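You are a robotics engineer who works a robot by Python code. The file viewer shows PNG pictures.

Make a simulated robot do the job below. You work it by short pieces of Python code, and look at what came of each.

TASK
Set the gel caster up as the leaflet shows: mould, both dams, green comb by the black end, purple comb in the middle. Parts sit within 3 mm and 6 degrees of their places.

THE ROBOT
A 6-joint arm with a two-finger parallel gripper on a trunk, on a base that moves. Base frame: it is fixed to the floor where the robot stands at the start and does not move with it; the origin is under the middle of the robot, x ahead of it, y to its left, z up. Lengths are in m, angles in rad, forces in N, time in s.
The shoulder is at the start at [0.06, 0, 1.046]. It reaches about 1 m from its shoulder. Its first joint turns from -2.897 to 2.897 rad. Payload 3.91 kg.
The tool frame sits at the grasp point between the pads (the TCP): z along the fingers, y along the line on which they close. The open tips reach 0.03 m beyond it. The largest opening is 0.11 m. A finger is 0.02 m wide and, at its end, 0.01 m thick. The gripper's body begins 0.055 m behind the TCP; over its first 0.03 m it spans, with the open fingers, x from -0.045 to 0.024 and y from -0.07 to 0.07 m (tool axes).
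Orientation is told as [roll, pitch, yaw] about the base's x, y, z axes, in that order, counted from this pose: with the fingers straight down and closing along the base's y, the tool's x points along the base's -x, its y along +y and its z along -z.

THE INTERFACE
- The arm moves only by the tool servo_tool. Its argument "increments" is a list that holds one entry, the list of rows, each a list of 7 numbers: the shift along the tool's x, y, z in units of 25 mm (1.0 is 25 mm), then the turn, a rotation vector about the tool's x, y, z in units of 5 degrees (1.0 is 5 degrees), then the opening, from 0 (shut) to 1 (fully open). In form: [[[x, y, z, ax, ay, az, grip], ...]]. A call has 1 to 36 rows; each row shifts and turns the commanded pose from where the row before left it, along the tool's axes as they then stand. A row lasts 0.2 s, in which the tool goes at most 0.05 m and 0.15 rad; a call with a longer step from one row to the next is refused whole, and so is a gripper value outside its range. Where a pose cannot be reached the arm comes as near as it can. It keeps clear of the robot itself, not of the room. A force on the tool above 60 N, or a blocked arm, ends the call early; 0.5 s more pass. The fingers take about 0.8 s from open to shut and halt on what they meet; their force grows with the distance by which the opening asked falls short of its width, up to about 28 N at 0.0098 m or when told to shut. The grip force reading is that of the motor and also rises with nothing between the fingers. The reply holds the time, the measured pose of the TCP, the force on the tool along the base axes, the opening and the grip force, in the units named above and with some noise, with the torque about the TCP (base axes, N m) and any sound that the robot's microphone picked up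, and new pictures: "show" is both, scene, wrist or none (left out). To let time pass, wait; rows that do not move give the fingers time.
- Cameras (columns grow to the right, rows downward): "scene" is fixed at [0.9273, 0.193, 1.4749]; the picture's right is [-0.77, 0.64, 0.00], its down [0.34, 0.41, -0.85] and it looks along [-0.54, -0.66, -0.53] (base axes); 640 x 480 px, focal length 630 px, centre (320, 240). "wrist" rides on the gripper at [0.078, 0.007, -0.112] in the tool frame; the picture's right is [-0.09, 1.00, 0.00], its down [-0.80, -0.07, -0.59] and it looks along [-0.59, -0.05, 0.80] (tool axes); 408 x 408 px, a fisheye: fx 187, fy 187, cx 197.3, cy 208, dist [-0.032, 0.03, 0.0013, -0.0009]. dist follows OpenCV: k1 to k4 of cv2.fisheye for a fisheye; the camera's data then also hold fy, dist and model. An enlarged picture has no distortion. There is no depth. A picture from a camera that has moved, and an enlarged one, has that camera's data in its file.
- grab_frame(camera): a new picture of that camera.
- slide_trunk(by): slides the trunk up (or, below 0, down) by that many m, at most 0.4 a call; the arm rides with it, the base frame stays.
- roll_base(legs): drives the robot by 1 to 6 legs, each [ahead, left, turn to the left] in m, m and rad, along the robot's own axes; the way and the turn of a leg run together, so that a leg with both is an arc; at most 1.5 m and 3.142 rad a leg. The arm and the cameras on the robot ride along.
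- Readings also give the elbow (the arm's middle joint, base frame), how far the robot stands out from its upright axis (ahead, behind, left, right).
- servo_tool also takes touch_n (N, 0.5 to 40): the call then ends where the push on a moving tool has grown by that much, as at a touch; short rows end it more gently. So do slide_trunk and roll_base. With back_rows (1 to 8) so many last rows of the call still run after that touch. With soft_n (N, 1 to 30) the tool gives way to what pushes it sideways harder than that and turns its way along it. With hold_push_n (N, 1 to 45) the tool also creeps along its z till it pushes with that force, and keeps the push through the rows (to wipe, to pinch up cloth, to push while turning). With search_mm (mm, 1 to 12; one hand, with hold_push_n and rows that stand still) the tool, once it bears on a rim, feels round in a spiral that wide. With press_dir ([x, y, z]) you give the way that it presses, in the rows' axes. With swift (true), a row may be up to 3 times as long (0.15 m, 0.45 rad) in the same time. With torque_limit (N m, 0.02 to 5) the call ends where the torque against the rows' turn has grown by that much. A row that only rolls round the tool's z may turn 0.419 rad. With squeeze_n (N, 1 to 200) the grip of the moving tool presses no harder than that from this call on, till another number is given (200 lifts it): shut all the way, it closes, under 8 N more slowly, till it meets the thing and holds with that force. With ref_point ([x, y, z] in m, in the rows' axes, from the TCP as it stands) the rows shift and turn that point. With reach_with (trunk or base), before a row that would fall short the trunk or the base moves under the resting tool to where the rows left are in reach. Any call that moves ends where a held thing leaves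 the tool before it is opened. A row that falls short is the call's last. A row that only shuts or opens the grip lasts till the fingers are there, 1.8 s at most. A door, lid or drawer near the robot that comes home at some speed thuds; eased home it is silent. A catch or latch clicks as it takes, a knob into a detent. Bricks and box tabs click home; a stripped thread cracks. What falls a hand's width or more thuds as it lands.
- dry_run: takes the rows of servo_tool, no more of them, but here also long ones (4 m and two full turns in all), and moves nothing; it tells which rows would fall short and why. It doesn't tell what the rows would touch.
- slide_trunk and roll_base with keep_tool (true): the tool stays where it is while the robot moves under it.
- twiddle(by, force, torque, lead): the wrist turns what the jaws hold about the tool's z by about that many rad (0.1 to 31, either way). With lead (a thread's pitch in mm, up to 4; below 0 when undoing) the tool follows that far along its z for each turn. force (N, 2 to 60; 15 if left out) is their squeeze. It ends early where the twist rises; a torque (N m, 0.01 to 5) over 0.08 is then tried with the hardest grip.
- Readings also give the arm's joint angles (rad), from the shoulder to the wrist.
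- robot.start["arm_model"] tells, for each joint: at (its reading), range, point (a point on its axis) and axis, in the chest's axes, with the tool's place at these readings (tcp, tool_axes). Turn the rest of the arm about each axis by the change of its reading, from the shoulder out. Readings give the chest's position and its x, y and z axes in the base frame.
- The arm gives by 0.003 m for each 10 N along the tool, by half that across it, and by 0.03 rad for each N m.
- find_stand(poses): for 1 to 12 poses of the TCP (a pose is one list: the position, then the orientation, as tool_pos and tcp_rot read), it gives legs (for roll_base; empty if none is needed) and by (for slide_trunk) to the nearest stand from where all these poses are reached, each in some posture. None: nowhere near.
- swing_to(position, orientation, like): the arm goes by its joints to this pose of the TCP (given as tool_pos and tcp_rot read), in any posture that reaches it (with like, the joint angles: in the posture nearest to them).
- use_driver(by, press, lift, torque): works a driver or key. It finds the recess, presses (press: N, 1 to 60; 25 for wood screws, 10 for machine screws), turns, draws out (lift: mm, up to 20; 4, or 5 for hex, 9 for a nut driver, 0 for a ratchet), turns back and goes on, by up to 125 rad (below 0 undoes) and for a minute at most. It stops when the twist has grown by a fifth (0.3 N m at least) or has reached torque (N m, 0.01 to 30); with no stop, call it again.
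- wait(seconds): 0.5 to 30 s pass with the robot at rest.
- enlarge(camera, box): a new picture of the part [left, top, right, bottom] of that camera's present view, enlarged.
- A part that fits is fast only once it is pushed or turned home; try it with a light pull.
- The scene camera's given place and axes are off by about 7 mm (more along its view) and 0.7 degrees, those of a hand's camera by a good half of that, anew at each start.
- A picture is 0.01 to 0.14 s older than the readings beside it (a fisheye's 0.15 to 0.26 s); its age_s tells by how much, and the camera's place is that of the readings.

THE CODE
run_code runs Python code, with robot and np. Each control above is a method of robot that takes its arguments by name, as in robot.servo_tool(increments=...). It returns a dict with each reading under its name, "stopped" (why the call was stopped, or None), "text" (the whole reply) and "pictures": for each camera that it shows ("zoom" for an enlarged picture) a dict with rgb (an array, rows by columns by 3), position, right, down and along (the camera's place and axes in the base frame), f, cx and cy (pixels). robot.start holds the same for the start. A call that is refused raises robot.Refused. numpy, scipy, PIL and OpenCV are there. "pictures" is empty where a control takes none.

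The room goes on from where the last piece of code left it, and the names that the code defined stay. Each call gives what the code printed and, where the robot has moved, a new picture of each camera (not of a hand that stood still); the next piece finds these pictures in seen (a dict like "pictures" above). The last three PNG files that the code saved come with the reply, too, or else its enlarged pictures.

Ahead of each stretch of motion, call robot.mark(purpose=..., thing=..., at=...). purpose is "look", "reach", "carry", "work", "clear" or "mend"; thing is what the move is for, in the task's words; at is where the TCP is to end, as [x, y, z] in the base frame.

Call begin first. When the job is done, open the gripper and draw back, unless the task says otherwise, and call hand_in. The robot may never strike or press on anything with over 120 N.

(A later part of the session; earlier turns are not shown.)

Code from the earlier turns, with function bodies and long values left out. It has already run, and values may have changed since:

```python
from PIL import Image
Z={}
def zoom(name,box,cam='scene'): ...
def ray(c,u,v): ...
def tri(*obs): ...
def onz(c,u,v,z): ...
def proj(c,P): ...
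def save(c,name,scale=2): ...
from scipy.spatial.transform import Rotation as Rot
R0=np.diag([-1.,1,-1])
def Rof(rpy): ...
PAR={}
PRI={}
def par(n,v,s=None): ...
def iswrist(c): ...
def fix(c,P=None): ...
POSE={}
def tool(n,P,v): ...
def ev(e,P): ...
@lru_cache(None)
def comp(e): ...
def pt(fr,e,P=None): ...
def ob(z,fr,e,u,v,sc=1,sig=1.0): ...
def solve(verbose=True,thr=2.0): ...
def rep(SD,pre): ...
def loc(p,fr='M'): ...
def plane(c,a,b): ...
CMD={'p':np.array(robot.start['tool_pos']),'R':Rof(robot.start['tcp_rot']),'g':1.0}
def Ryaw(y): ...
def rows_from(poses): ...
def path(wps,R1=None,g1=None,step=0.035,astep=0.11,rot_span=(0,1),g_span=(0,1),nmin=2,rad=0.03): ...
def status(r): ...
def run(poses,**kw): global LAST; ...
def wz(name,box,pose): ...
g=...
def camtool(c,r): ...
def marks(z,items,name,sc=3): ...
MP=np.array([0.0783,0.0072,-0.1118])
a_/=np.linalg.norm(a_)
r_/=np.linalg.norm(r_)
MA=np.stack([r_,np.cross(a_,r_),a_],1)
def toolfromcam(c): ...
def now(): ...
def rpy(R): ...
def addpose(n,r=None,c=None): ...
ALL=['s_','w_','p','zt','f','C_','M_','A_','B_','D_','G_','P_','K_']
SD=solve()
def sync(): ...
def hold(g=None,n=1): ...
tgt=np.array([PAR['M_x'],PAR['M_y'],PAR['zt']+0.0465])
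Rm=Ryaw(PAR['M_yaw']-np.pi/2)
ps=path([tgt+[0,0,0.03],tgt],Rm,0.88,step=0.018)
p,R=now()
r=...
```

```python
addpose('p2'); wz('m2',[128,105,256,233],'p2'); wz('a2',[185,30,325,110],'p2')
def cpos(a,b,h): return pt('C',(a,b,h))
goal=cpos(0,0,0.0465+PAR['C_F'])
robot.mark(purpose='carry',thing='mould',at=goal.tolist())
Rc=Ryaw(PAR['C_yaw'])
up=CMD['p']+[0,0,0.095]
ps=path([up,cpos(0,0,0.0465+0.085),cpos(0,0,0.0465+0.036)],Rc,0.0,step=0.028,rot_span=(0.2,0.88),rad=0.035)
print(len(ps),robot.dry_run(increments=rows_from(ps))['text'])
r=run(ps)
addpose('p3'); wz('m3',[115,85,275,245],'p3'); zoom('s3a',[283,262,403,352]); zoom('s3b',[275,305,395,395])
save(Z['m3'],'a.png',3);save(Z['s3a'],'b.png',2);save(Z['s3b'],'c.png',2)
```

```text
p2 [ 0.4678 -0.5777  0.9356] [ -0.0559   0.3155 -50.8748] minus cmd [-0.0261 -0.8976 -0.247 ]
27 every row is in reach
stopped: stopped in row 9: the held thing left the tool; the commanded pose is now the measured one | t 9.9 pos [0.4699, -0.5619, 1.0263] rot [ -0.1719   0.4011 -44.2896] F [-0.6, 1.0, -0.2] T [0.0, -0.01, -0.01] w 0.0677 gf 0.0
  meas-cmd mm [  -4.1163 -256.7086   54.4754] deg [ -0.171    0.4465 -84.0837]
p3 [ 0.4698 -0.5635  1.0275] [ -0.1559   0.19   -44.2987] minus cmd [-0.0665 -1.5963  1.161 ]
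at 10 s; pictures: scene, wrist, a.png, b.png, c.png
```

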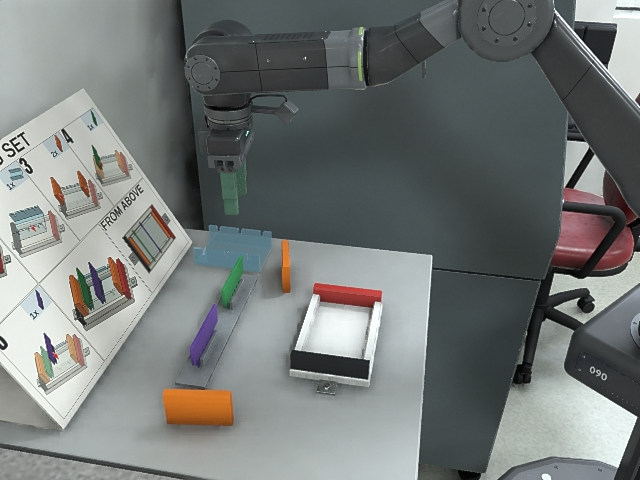

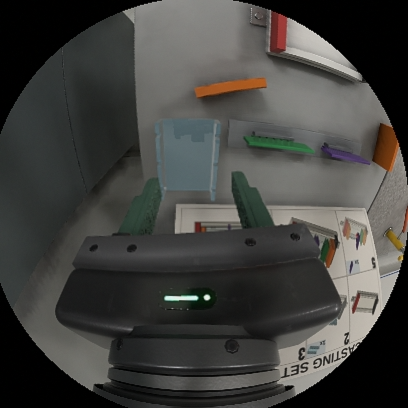

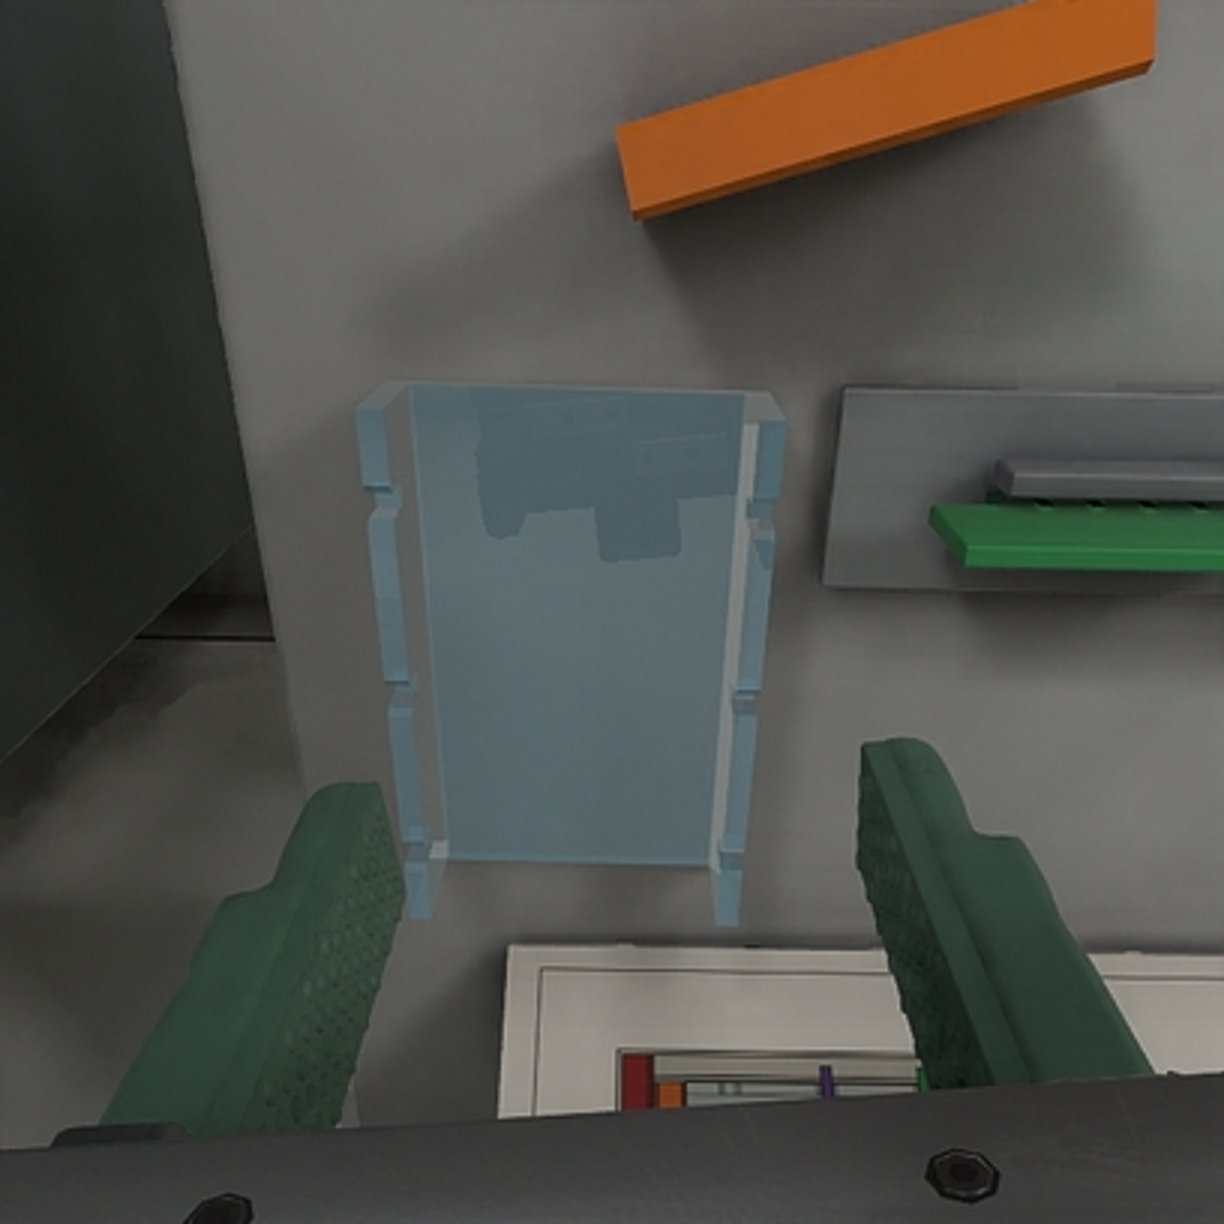

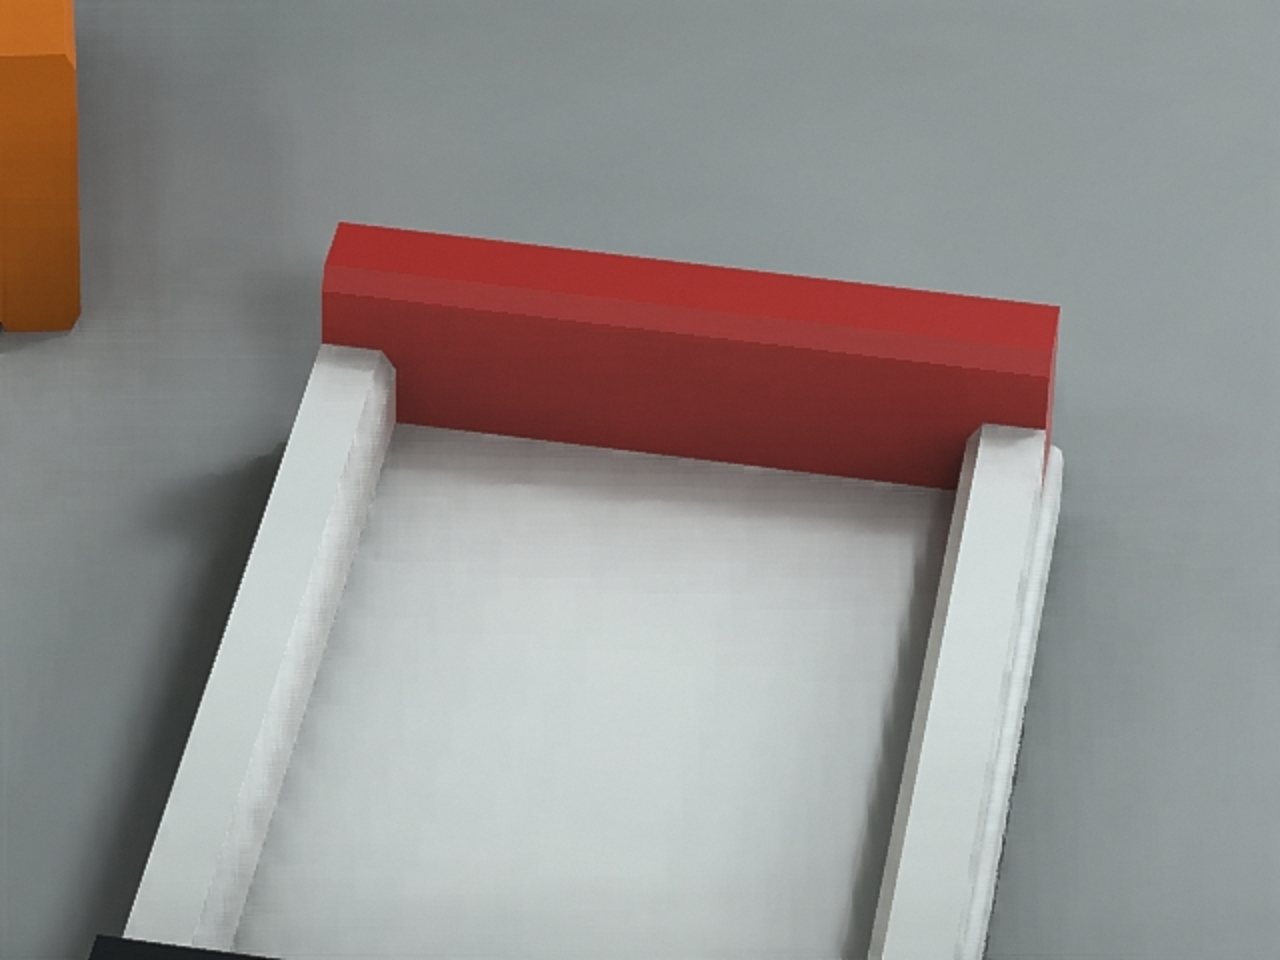

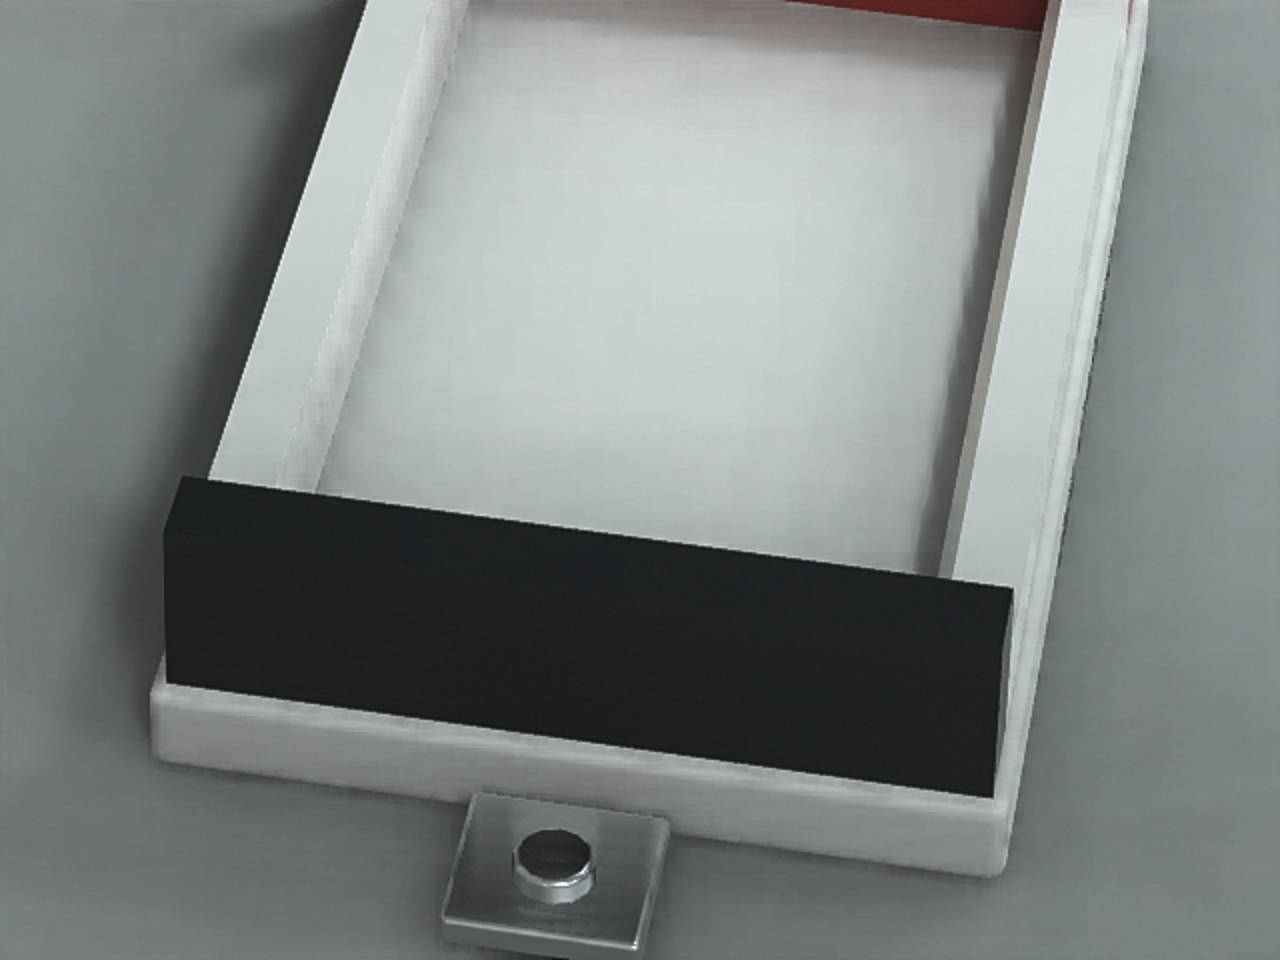

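```python
print(r['text'])
zoom('mould3',[190,215,297,295])
marks('m2',[('M',f'({a}M_W,{b}M_L,M_H)') for a in '-+' for b in '-+']+[('p2',f'({a}fx,{b}0.0395,fz)') for a in '-+' for b in '-+'],'a.png')
marks('m3',[('M',f'({a}M_W,{b}M_L,M_H)') for a in '-+' for b in '-+'],'c.png',1)
Image.fromarray(np.vstack([Z['mould']['rgb'],Z['mould3']['rgb']])).save('b.png')
```

```text
t: 9.9
tool_pos: [0.4699, -0.5619, 1.0263]
tcp_rot: [-0.003, 0.007, -0.773]
wrist_force: [-0.6, 1.0, -0.2]
wrist_torque: [0.0, -0.01, -0.01]
grip_width: 0.0677
grasp_force: 0.0
joint angles: [0.845, 1.011, 0.0, 0.656, -0.002, 1.48, -0.072]
elbow: [0.2836, -0.2516, 1.3161]
joints allow a turn about the tool's z of: [2.967, -2.793]
trunk travel left (down, up): [-0.461, 0.079]
robot x, y, heading: [0.0016, 0.001, -0.003]
stands out: [0.569, 0.28, 0.28, 0.619]
chest position: [0.0009, -0.0016, 1.0466]
chest axes: [[1.0, 0.0, -0.0012], [0.0, 1.0, 0.0021], [0.0012, -0.0021, 1.0]]
stopped in row 9: the held thing left the tool; the commanded pose is now the measured one
m2 M (-M_W,+M_L,M_H) [110.2 320. ]
m2 M (+M_W,+M_L,M_H) [1098.4  225.3]
m2 p2 (-fx,-0.0395,fz) [315.1 908.5]
m2 p2 (-fx,+0.0395,fz) [1019.5  855.9]
m2 p2 (+fx,-0.0395,fz) [274.  754.8]
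m2 p2 (+fx,+0.0395,fz) [1028.8  694.2]
m3 M (-M_W,-M_L,M_H) [138.2 299.9]
m3 M (-M_W,+M_L,M_H) [119.9 126.3]
m3 M (+M_W,-M_L,M_H) [247.7 302.6]
m3 M (+M_W,+M_L,M_H) [265.3 130.8]
at 12 s; pictures: a.png, c.png, b.png
```

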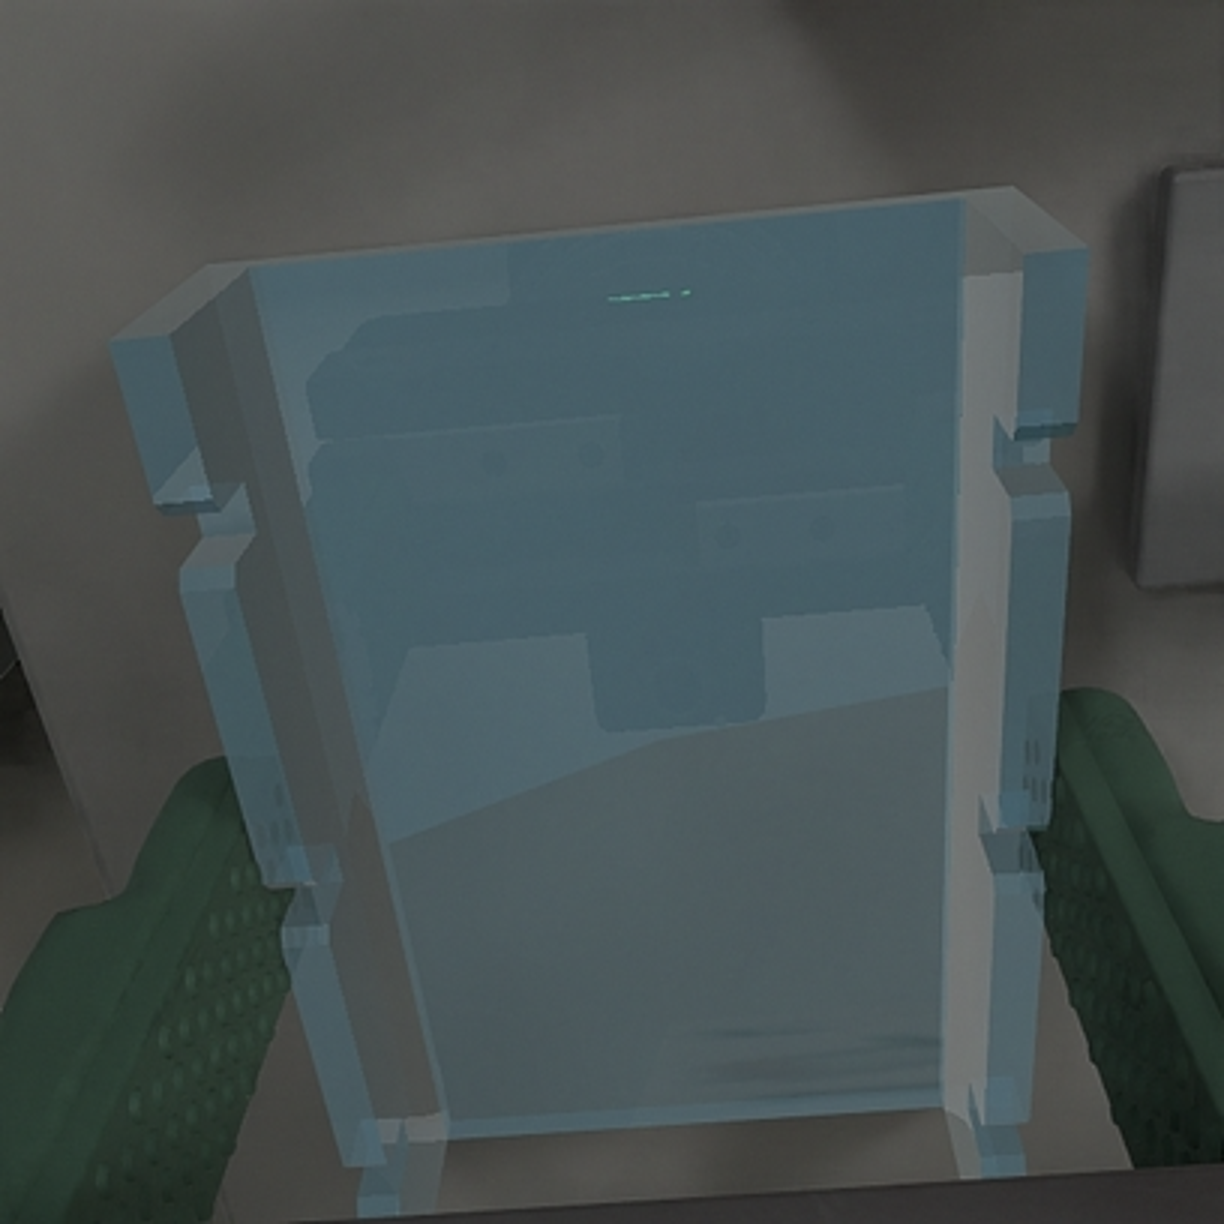

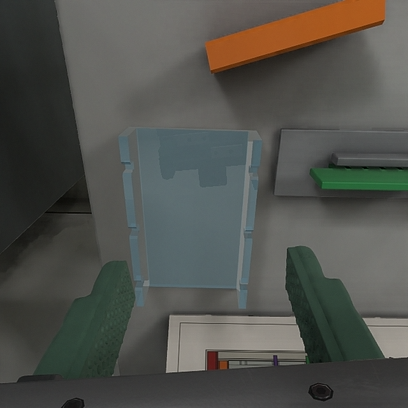

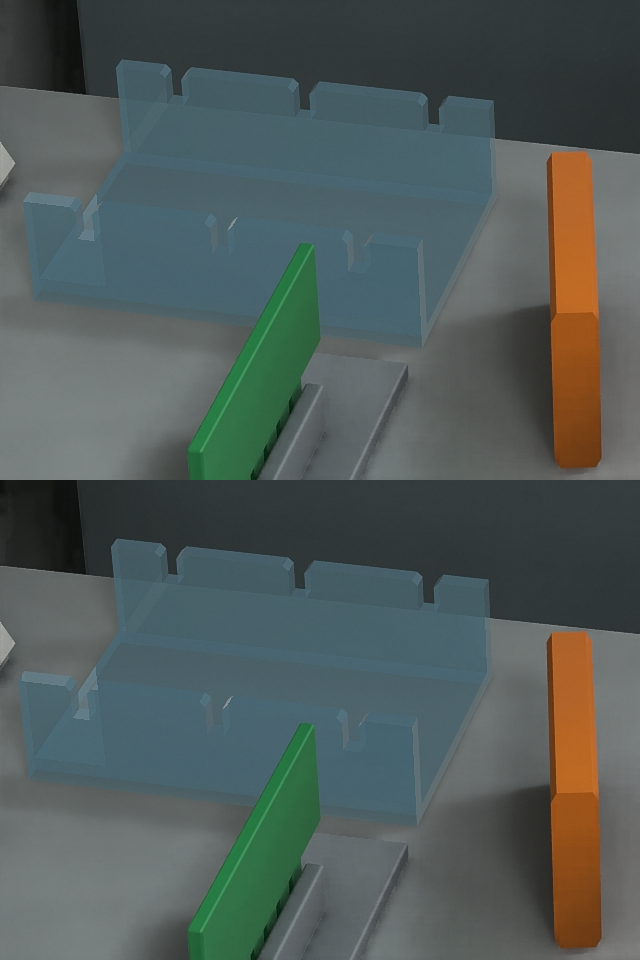

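```python
sync(); addpose('p4'); wz('m4',[138,105,246,213],'p4')
for n in ['x','y','yaw']: par('N_'+n,PAR['M_'+n],0.05)
marks('m4',[('M',f'({a}M_W,{b}M_L,M_H)') for a in '-+' for b in '-+'],'a.png')
marks('a2',[('A',f'({a}D_L,{b}D_T,D_H)') for a in '-+' for b in '-+'],'b.png')
wz('c4',[240,0,370,100],'p4')
marks('c4',[('C',f'({a}C_Lo,{b}C_W,C_H)') for a in '-+' for b in '-+'],'c.png')
```

```text
sync [ 0.4704 -0.5627  1.0273] [  0.0805   0.2426 -44.3568] d [ 0.5217 -0.8456  0.9594]
p4 [ 0.4704 -0.5627  1.0273] [  0.0805   0.2426 -44.3568] minus cmd [0. 0. 0.]
m4 M (-M_W,-M_L,M_H) [ 309.2 1072. ]
m4 M (-M_W,+M_L,M_H) [215.8 218.5]
m4 M (+M_W,-M_L,M_H) [ 848.  1083.6]
m4 M (+M_W,+M_L,M_H) [930.3 239.2]
a2 A (-D_L,-D_T,D_H) [ 63.5 719.3]
a2 A (-D_L,+D_T,D_H) [ 43.1 644.5]
a2 A (+D_L,-D_T,D_H) [614.3 460.6]
a2 A (+D_L,+D_T,D_H) [631.3 348.6]
c4 C (-C_Lo,-C_W,C_H) [247.4 540.4]
c4 C (+C_Lo,-C_W,C_H) [993.3 557.8]
at 12 s; pictures: a.png, b.png, c.png
```

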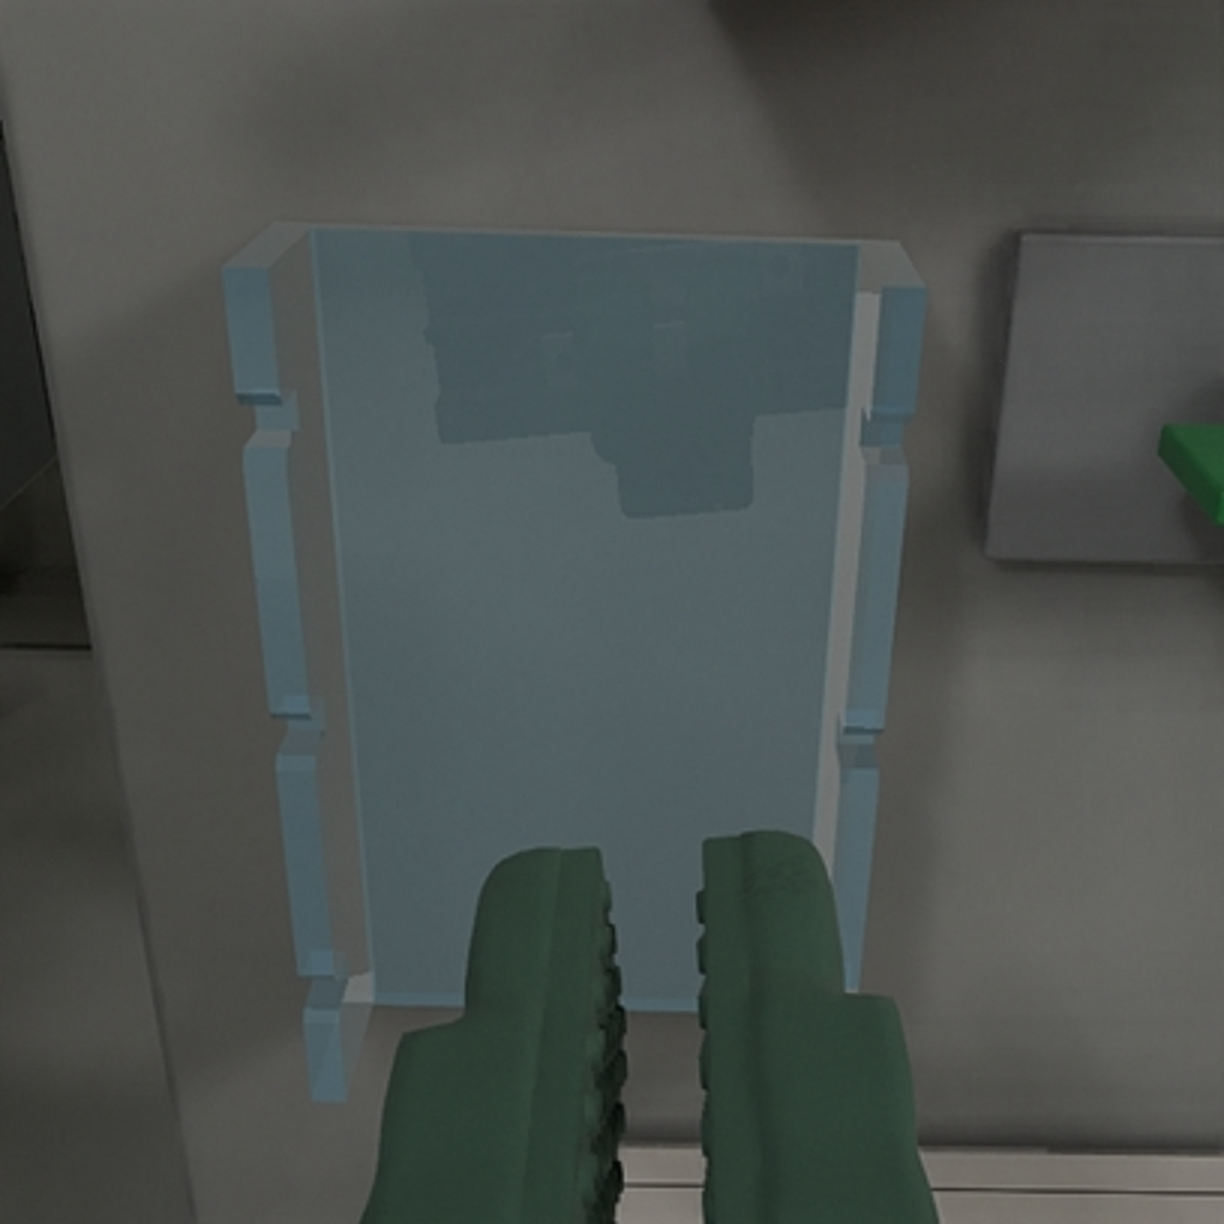

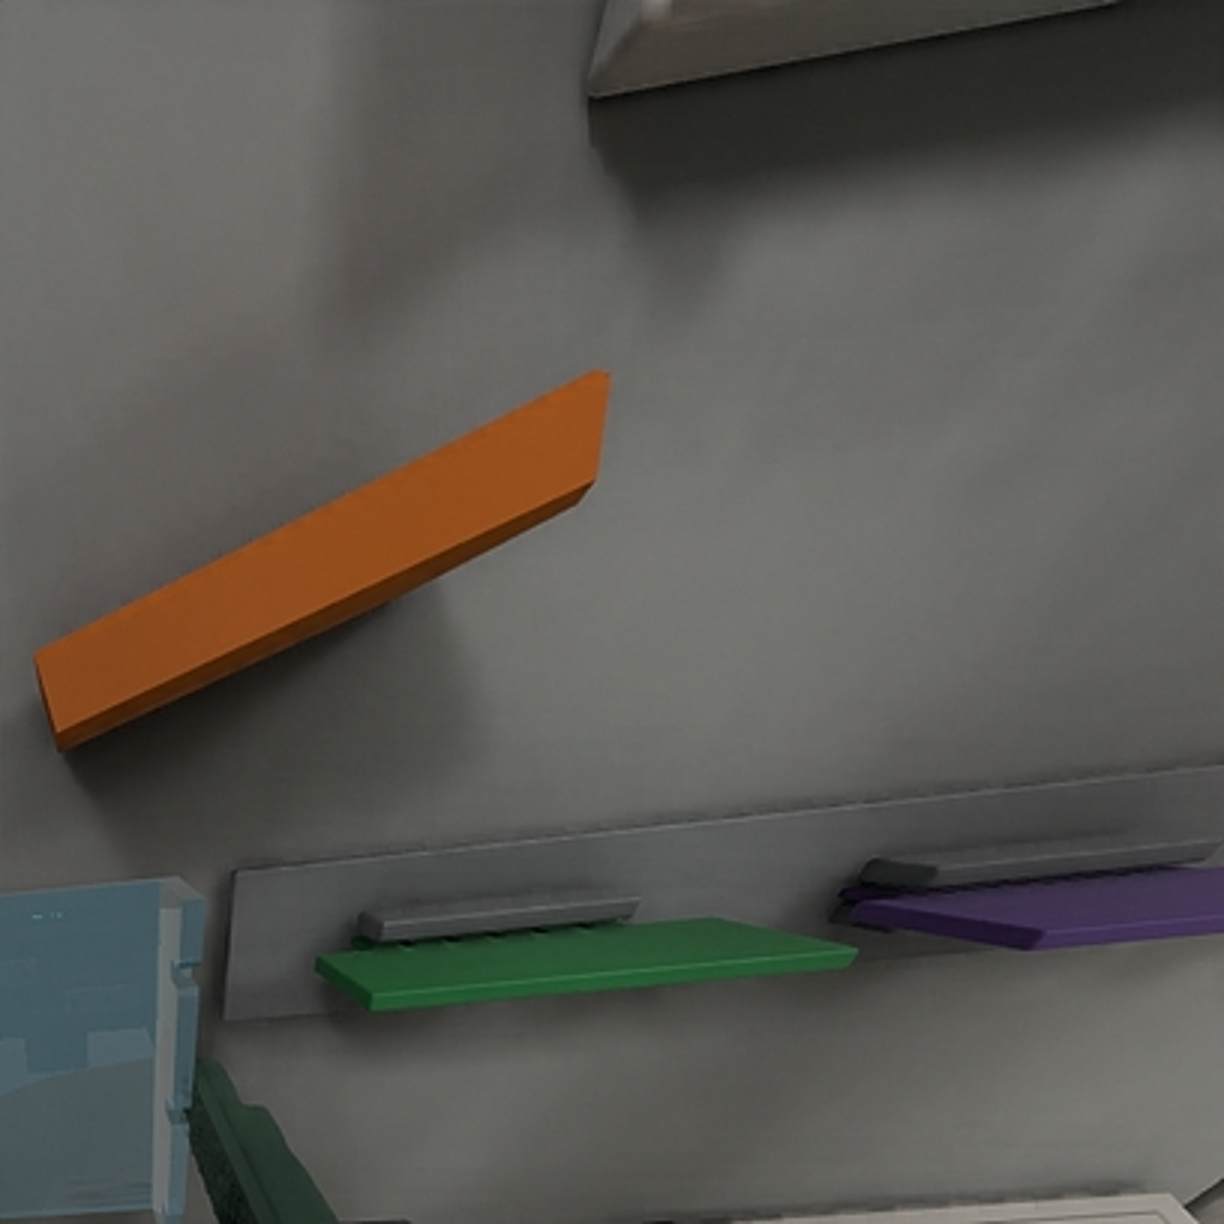

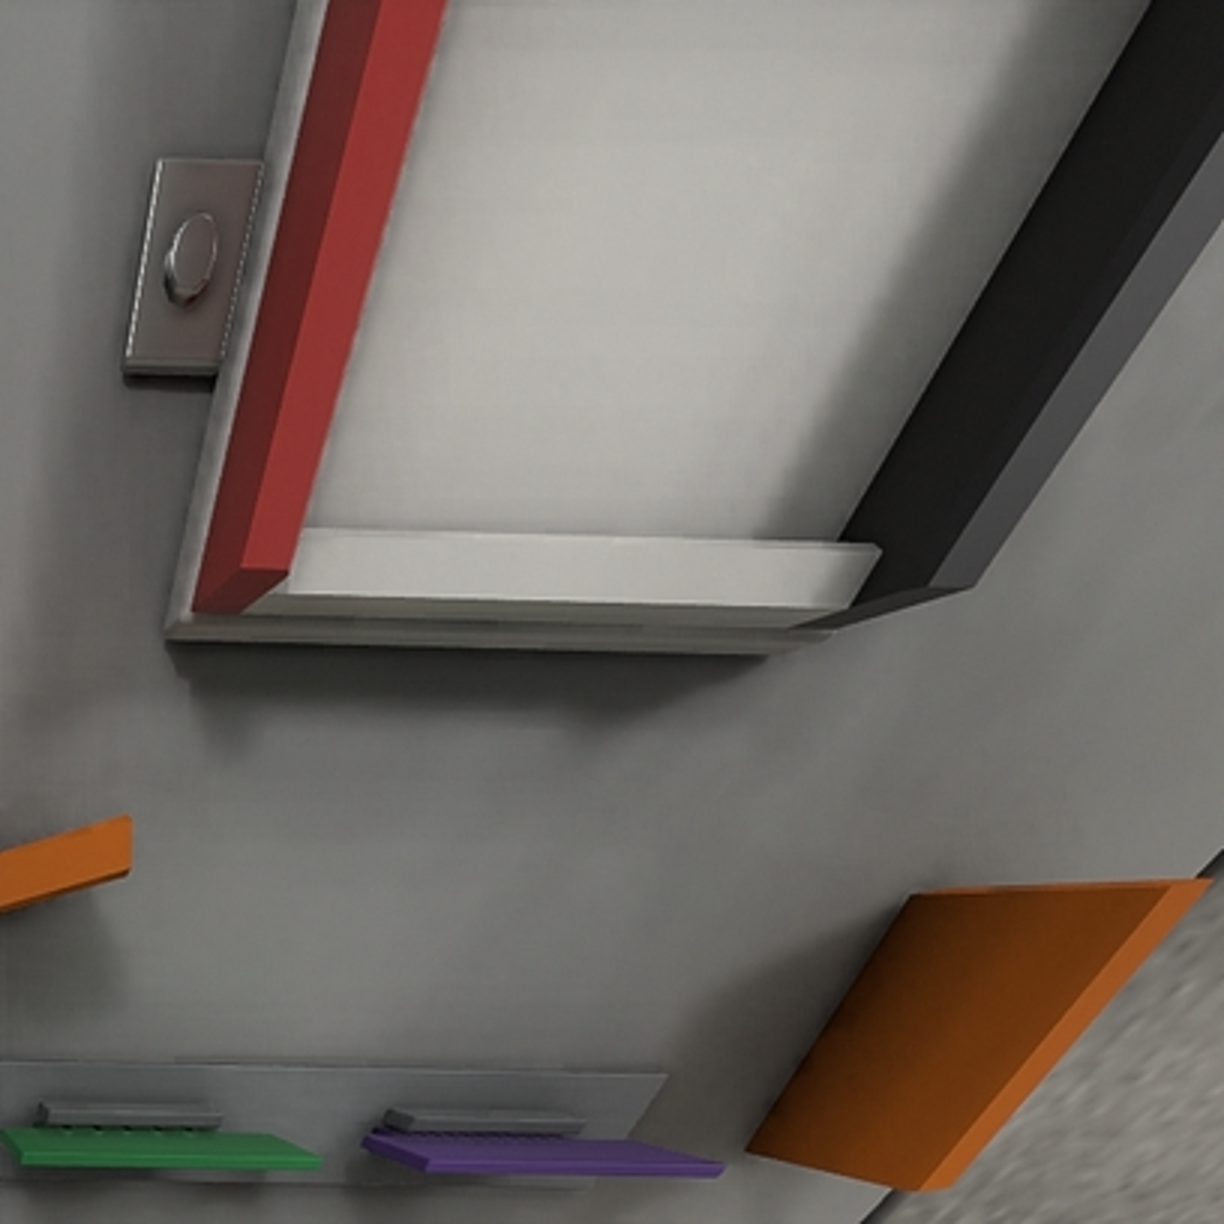

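```python
r=robot.wait(seconds=0.5); LAST=r; print(r['text'])
addpose('p5'); zoom('f5',[180,145,287,225]); wz('m5',[138,105,246,213],'p5')
marks('f5',[('p5',f'({a}fx,0,fz)') for a in '-+'],'a.png',2)
marks('m5',[('M',f'({a}M_W,{b}M_L,M_H)') for a in '-+' for b in '-+']+[('p5',f'({a}fx,0,fz)') for a in '-+'],'b.png')
```

```text
t: 12.9
tool_pos: [0.47, -0.5616, 1.0263]
tcp_rot: [-0.001, 0.007, -0.773]
wrist_force: [-0.5, -0.2, -1.0]
mean force: [0.26, 0.13, 0.22]
wrist_torque: [-0.02, 0.0, 0.04]
grip_width: 0.0001
grasp_force: 0.1
joint angles: [0.845, 1.011, 0.0, 0.654, -0.002, 1.482, -0.073]
elbow: [0.2862, -0.2526, 1.319]
trunk travel left (down, up): [-0.461, 0.079]
robot x, y, heading: [0.0016, 0.001, -0.003]
stands out: [0.569, 0.28, 0.28, 0.619]
chest position: [0.0008, -0.0015, 1.0466]
chest axes: [[1.0, 0.0, -0.0011], [0.0, 1.0, 0.002], [0.0011, -0.002, 1.0]]
p5 [ 0.47   -0.5626  1.0271] [  0.0833   0.2886 -44.3498] minus cmd [-0.4534  0.1728 -0.1627]
f5 p5 (-fx,0,fz) [584.6 687.9]
f5 p5 (+fx,0,fz) [730.2 694.3]
m5 M (-M_W,-M_L,M_H) [ 310.9 1075.7]
m5 M (-M_W,+M_L,M_H) [218.5 223.9]
m5 M (+M_W,-M_L,M_H) [ 849.4 1087.4]
m5 M (+M_W,+M_L,M_H) [932.3 244.6]
m5 p5 (-fx,0,fz) [ 670.2 1031.8]
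m5 p5 (+fx,0,fz) [650.4 842.3]
at 13 s; pictures: scene, wrist, a.png, b.png
```

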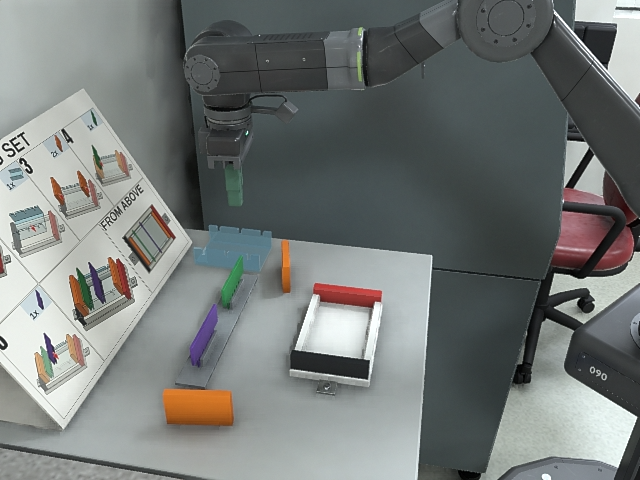

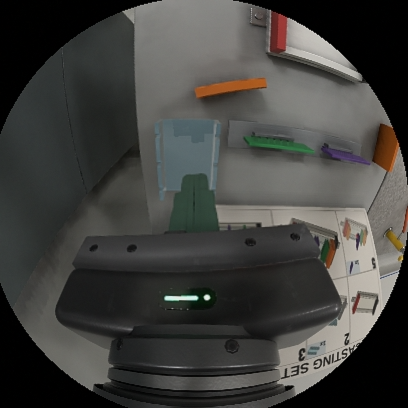

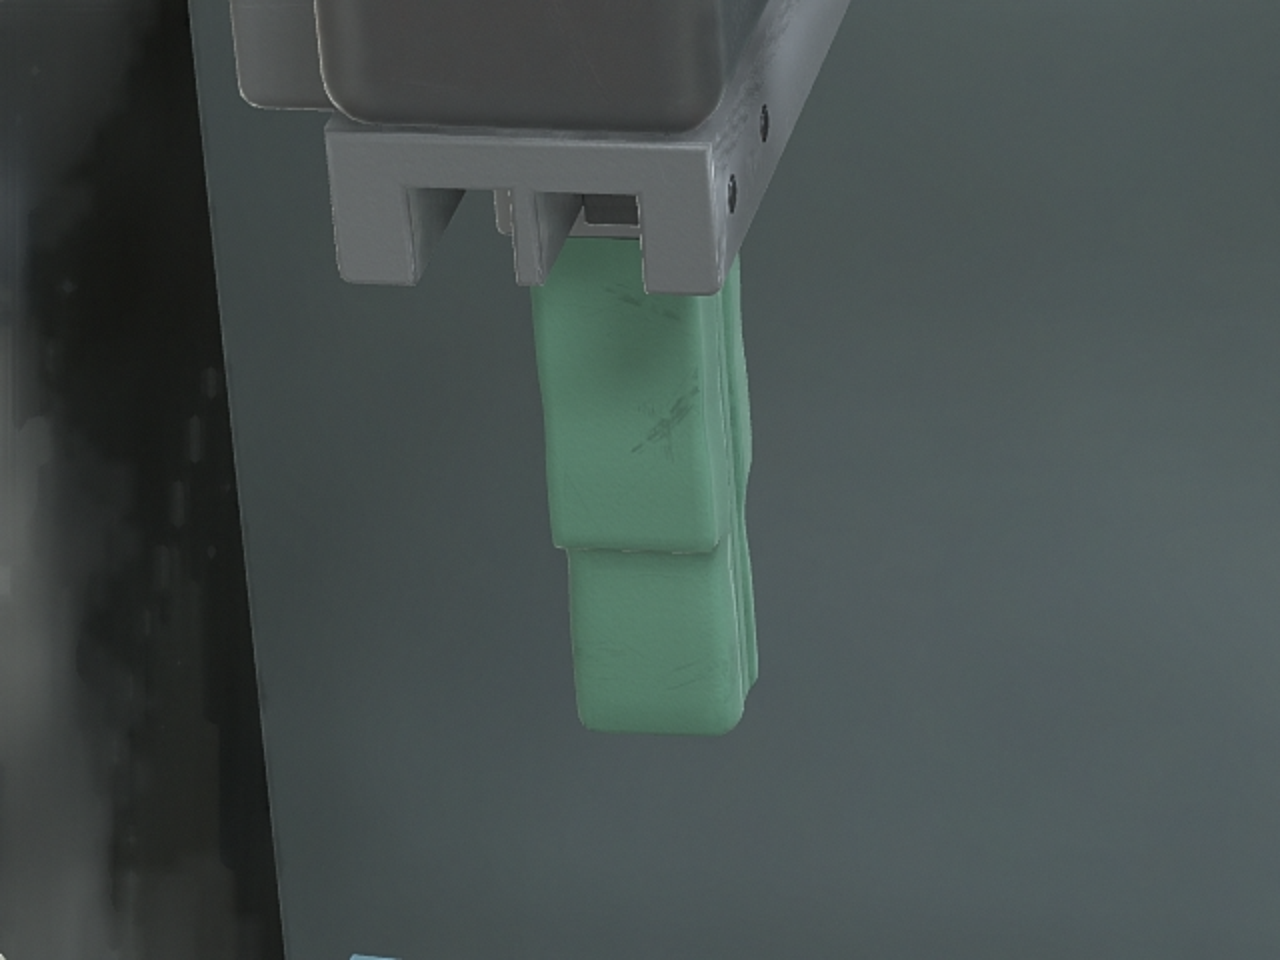

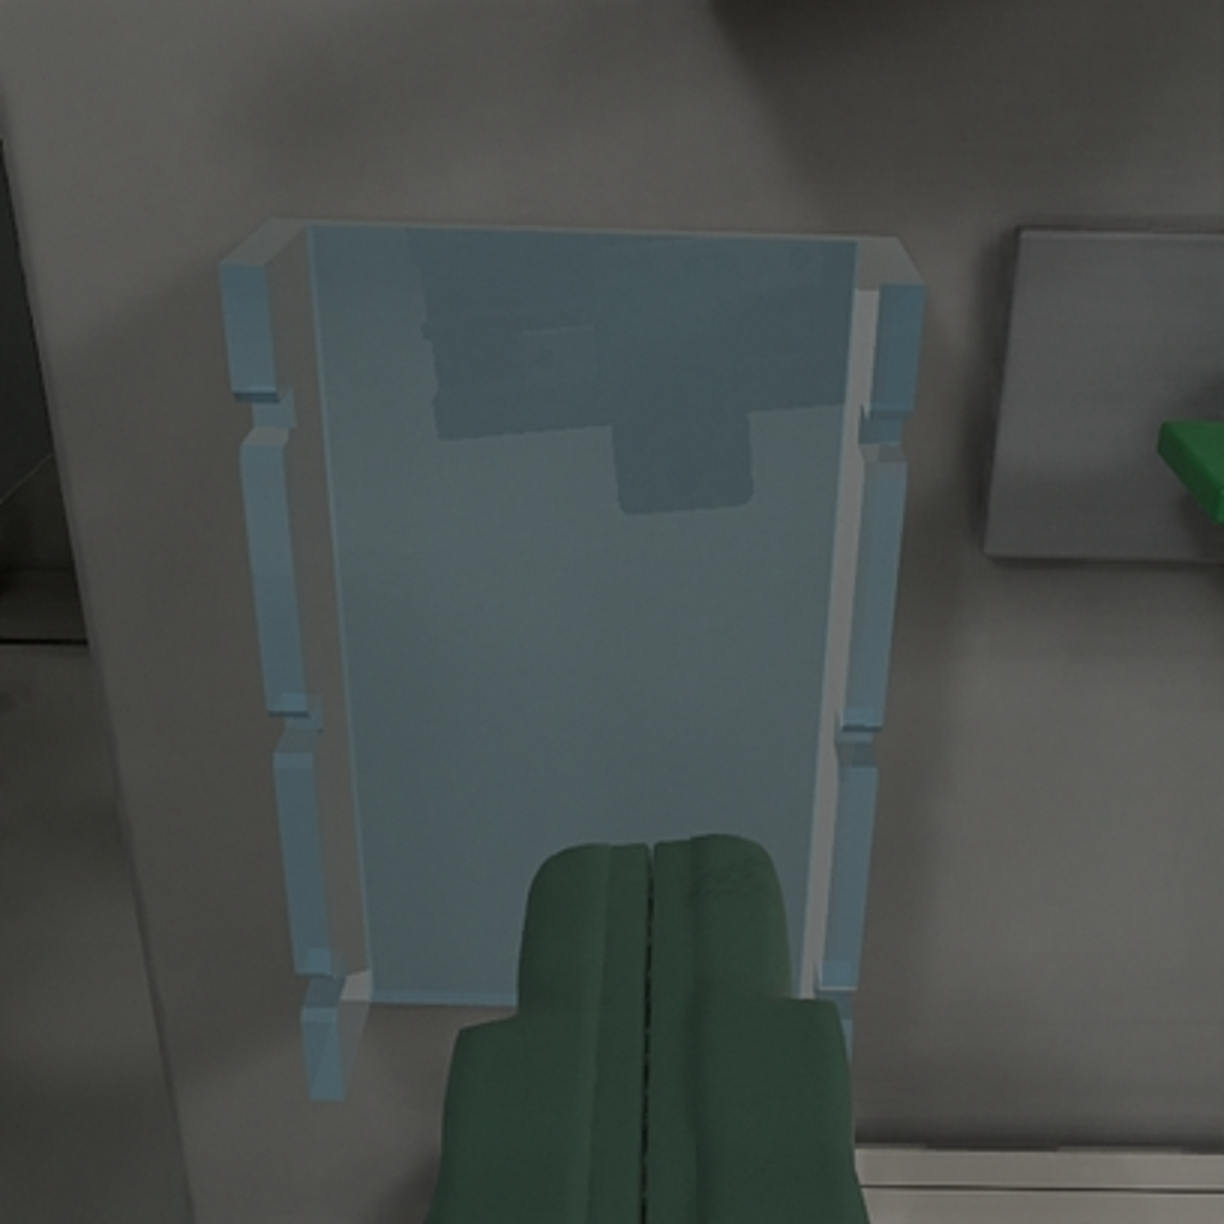

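```python
def loosen(n):
    for a in 'xyz': PRI[n+'_t'+a]=(0,0.0012); PRI[n+'_r'+a]=(0,0.003)
for n in POSE: loosen(n)
_ap=addpose
def addpose(n,r=None,c=None): _ap(n,r,c); loosen(n)
def obs(z,fr,items,sc=3,sig=1.0):
    for e,u,v in items: ob(z,fr,e,u,v,sc,sig)
obs('m5','N',[('(-M_W,M_L,M_H)',219,263),('(-M_Wi,M_L,M_H)',264,264),('(M_W,M_L,M_H)',924,285),('(M_Wi,M_L,M_H)',878,284),('(-M_W,-M_L,M_H)',310,1100),('(-M_Wi,-M_L,M_H)',344,1101),('(-M_W,M_L,0)',273,218),('(M_W,M_L,0)',897,237),('(-M_Wi,M_L,M_F)',308,226),('(M_Wi,M_L,M_F)',858,241)])
obs('m4','N',[('(-M_W,M_L,M_H)',222,266),('(M_W,M_L,M_H)',926,288),('(-M_W,-M_L,M_H)',312,1101),('(-M_W,M_L,0)',276,221),('(M_W,M_L,0)',899,240)])
obs('m2','N',[('(-M_W,M_L,M_H)',110,341),('(-M_Wi,M_L,M_H)',170,335),('(M_W,M_L,M_H)',1089,247),('(M_Wi,M_L,M_H)',1023,253),('(-M_W,M_L,0)',208,265),('(M_W,M_L,0)',1013,185),('(-M_Wi,M_L,M_F)',247,268),('(M_Wi,M_L,M_F)',965,198)])
obs('mould3','N',[('(-M_W,-M_L,M_H)',116,58.5),('(-M_W,M_L,M_H)',488.5,99.5),('(M_Wi,-M_L,M_H)',24,191.5),('(M_W,M_L,0)',418,345.5),('(M_Wi,M_L,M_H)',416.5,238)],1)
obs('a2','A',[('(-D_L,D_T,D_H)',36,658),('(-D_L,-D_T,D_H)',56,733),('(D_L,D_T,D_H)',611,373),('(D_L,-D_T,D_H)',596,479)])
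obs('a2','G',[('(-K_L,-K_T,K_H)',371,1012),('(K_L,K_T,K_H)',859,949)]); obs('a2','P',[('(-K_L,-K_T,K_H)',1030,951)])
obs('c4','C',[('(-C_Lo,-C_W,C_H)',240,568),('(-C_Lt,-C_W,C_H)',289,570),('(-C_Lo,-C_W,C_F)',192,612),('(C_Lo,-C_W,C_H)',975,587),('(C_Lt,-C_W,C_H)',929,586),('(C_Li,-C_W,C_F)',786,629)],3,0.7)
obs('c4','A',[('(D_L,D_T,D_H)',132,817),('(D_L,-D_T,D_H)',132,869)],3,0.7)
obs('c4','G',[('(K_L,K_T,K_H)',323,1157)],3,0.7);obs('c4','P',[('(K_L,K_T,K_H)',726,1164),('(-K_L,-K_T,K_H)',426,1174)],3,0.7)
obs('c4','B',[('(-D_L,D_B,0)',747,1150),('(D_L,D_B,0)',910,896),('(D_L,-D_T,D_H)',1216,878),('(-D_L,-D_T,D_H)',947,1189)],3,1)
obs('m5','p5',[('(fx,0,fz)',651,842)]); ob('f5','p5','(fx,0,fz)',749,694,2,2)
SD=solve(); rep(SD,['s_','w_']+[n+'_' for n in POSE]+ALL[3:]+['N_'])
```

```text
rms 0.6316345877740532
  big ('mould', 'M', '(M_W,-M_L,M_H)') [-1.2915 -2.7971]
  big ('mould', 'M', '(-M_W,M_L,0)') [ 1.3234 -2.6549]
  big ('g1', 'A', '(-D_L,D_T,D_H)') [0.3426 2.4059]
s_tx=0.5(1.5) s_rx=0.24(0.05) s_ty=7.8(1.0) s_ry=0.24(0.09) s_tz=5.7(2.0) s_rz=-0.43(0.07)
w_tx=1.0(0.2) w_rx=0.19(0.11) w_ty=0.7(0.4) w_ry=-0.01(0.07) w_tz=-2.9(0.6) w_rz=-0.05(0.06)
p0_tx=0.6(0.7) p0_rx=-0.01(0.07) p0_ty=-0.3(0.8) p0_ry=0.06(0.11) p0_tz=0.1(0.7) p0_rz=-0.07(0.08)
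p1_tx=0.1(0.6) p1_rx=-0.05(0.11) p1_ty=-1.4(0.7) p1_ry=-0.13(0.11) p1_tz=-0.6(0.5) p1_rz=-0.09(0.09)
p2_tx=0.7(0.6) p2_rx=-0.12(0.15) p2_ty=-0.3(0.7) p2_ry=0.01(0.13) p2_tz=0.6(0.6) p2_rz=0.15(0.11)
p3_tx=-0.0(1.2) p3_rx=-0.00(0.17) p3_ty=-0.0(1.2) p3_ry=-0.00(0.17) p3_tz=0.0(1.2) p3_rz=0.00(0.17)
p4_tx=-1.6(0.6) p4_rx=0.09(0.11) p4_ty=1.1(0.7) p4_ry=0.15(0.13) p4_tz=-0.7(0.6) p4_rz=0.05(0.09)
p5_tx=-0.8(0.6) p5_rx=0.08(0.15) p5_ty=1.1(0.7) p5_ry=0.10(0.15) p5_tz=0.1(0.6) p5_rz=0.07(0.12)
zt=888.6(0.8)
fx=9.7(0.1) fy=55.7(0.2) fz=30.0(0.5)
C_x=474.4(0.5) C_y=-306.0(0.5) C_yaw=39.75(0.10) C_Lo=80.0(0.2) C_W=50.1(0.1) C_H=35.8(0.2) C_Lt=69.9(0.2) C_Li=67.7(0.4) C_Hc=32.6(0.4) C_F=11.8(0.3) C_Wi=39.5(0.2) C_Wt=41.6(0.2) C_Hr=23.8(0.4) C_Hq=20.3(0.4) C_Wr=50.1(0.2)
M_x=468.2(0.5) M_y=-578.3(0.7) M_yaw=39.10(0.12) M_W=39.1(0.1) M_L=55.3(0.1) M_H=31.7(0.2) M_Wi=34.2(0.1) M_F=3.8(0.5)
A_x=441.0(0.5) A_y=-472.2(0.6) A_yaw=54.18(0.16)
B_x=697.9(0.6) B_y=-299.0(0.7) B_yaw=138.95(0.19)
D_L=38.6(0.1) D_T=4.7(0.1) D_H=47.7(0.2) D_B=4.7(0.1)
G_x=535.4(0.5) G_y=-476.5(0.6) G_yaw=39.81(0.15)
P_x=631.1(0.5) P_y=-397.0(0.6) P_yaw=39.83(0.15)
K_L=45.7(0.1) K_T=1.8(0.1) K_H=50.6(0.2) K_S=21.0(0.2) K_Lt=31.3(0.4) K_Tt=1.1(0.1) K_B=5.2(0.4)
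N_x=469.1(0.5) N_y=-579.1(0.7) N_yaw=39.25(0.12)
at 13 s; pictures: none, as the robot has not moved
```

```python
def truepose(n):
    p=tool(n,PAR,(0,0,0)); R=np.stack([tool(n,PAR,e)-p for e in np.eye(3)],1); return p,R
def syncto(n):
    p,R=truepose(n); print('true',p,np.degrees(rpy(R))); CMD.update(p=p,R=R)
syncto('p5')
tgt=pt('N',(0,0,0.0440)); Rm=Ryaw(PAR['N_yaw']-np.pi/2)
robot.mark(purpose='mend',thing='mould',at=tgt.tolist())
CMD['g']=0.86
r=run(path([tgt+[0,0,0.035]],Rm,0.86,step=0.012),squeeze_n=200)
if r['grip_width']>0.09 and not r['stopped']:
    r=run(path([tgt],Rm,0.86,step=0.014))
    if not r['stopped']:
        r=run(hold(0.0,3)); print(r['text'])
        addpose('p6'); wz('m6',[128,105,256,233],'p6'); zoom('f6',[185,205,292,285]); save(Z['m6'],'a.png',3); save(Z['f6'],'b.png',2)
```

```text
true [ 0.4691 -0.5615  1.0272] [  0.0715   0.4098 -44.2818]
stopped: None | t 14.8 pos [0.4692, -0.5799, 0.9676] rot [ -0.1146  -0.2865 -50.6495] F [-0.4, -0.1, 0.7] T [0.03, -0.04, -0.01] w 0.095 gf 0.1
  meas-cmd mm [ 0.0757 -0.8167  0.0342] deg [-0.2943 -0.0928  0.0991]
stopped: None | t 15.7 pos [0.4698, -0.5796, 0.9318] rot [ -0.1146  -0.1719 -50.6495] F [-0.1, 0.1, -0.2] T [0.02, 0.03, -0.02] w 0.095 gf 0.0
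  meas-cmd mm [ 0.6757 -0.5167 -0.7658] deg [-0.2056 -0.0202  0.0992]
stopped: None | t 16.8 pos [0.4698, -0.5801, 0.9319] rot [ -0.1719   0.1146 -50.5349] F [-0.9, -0.1, -0.1] T [-0.02, -0.02, 0.0] w 0.0776 gf 27.7
  meas-cmd mm [ 0.6757 -1.0167 -0.6658] deg [-0.0204  0.2056  0.2142]
t: 16.8
tool_pos: [0.4698, -0.5801, 0.9319]
tcp_rot: [-0.003, 0.002, -0.882]
wrist_force: [-0.9, -0.1, -0.1]
mean force: [-0.02, 0.02, 0.01]
wrist_torque: [-0.02, -0.02, 0.0]
grip_width: 0.0776
grasp_force: 27.7
joint angles: [0.862, 1.131, 0.0, 0.684, -0.003, 1.325, 0.023]
elbow: [0.2984, -0.2797, 1.2747]
joints allow a turn about the tool's z of: [2.967, -2.967]
trunk travel left (down, up): [-0.461, 0.079]
robot x, y, heading: [0.0016, 0.001, -0.003]
stands out: [0.572, 0.28, 0.28, 0.634]
chest position: [0.0008, -0.0016, 1.0467]
chest axes: [[1.0, 0.0, -0.0011], [0.0, 1.0, 0.0021], [0.0011, -0.0021, 1.0]]
p6 [ 0.4694 -0.5806  0.9321] [ -0.1308  -0.0548 -50.865 ] minus cmd [ 0.2795 -1.5391 -0.4742]
at 17 s; pictures: scene, wrist, a.png, b.png
```

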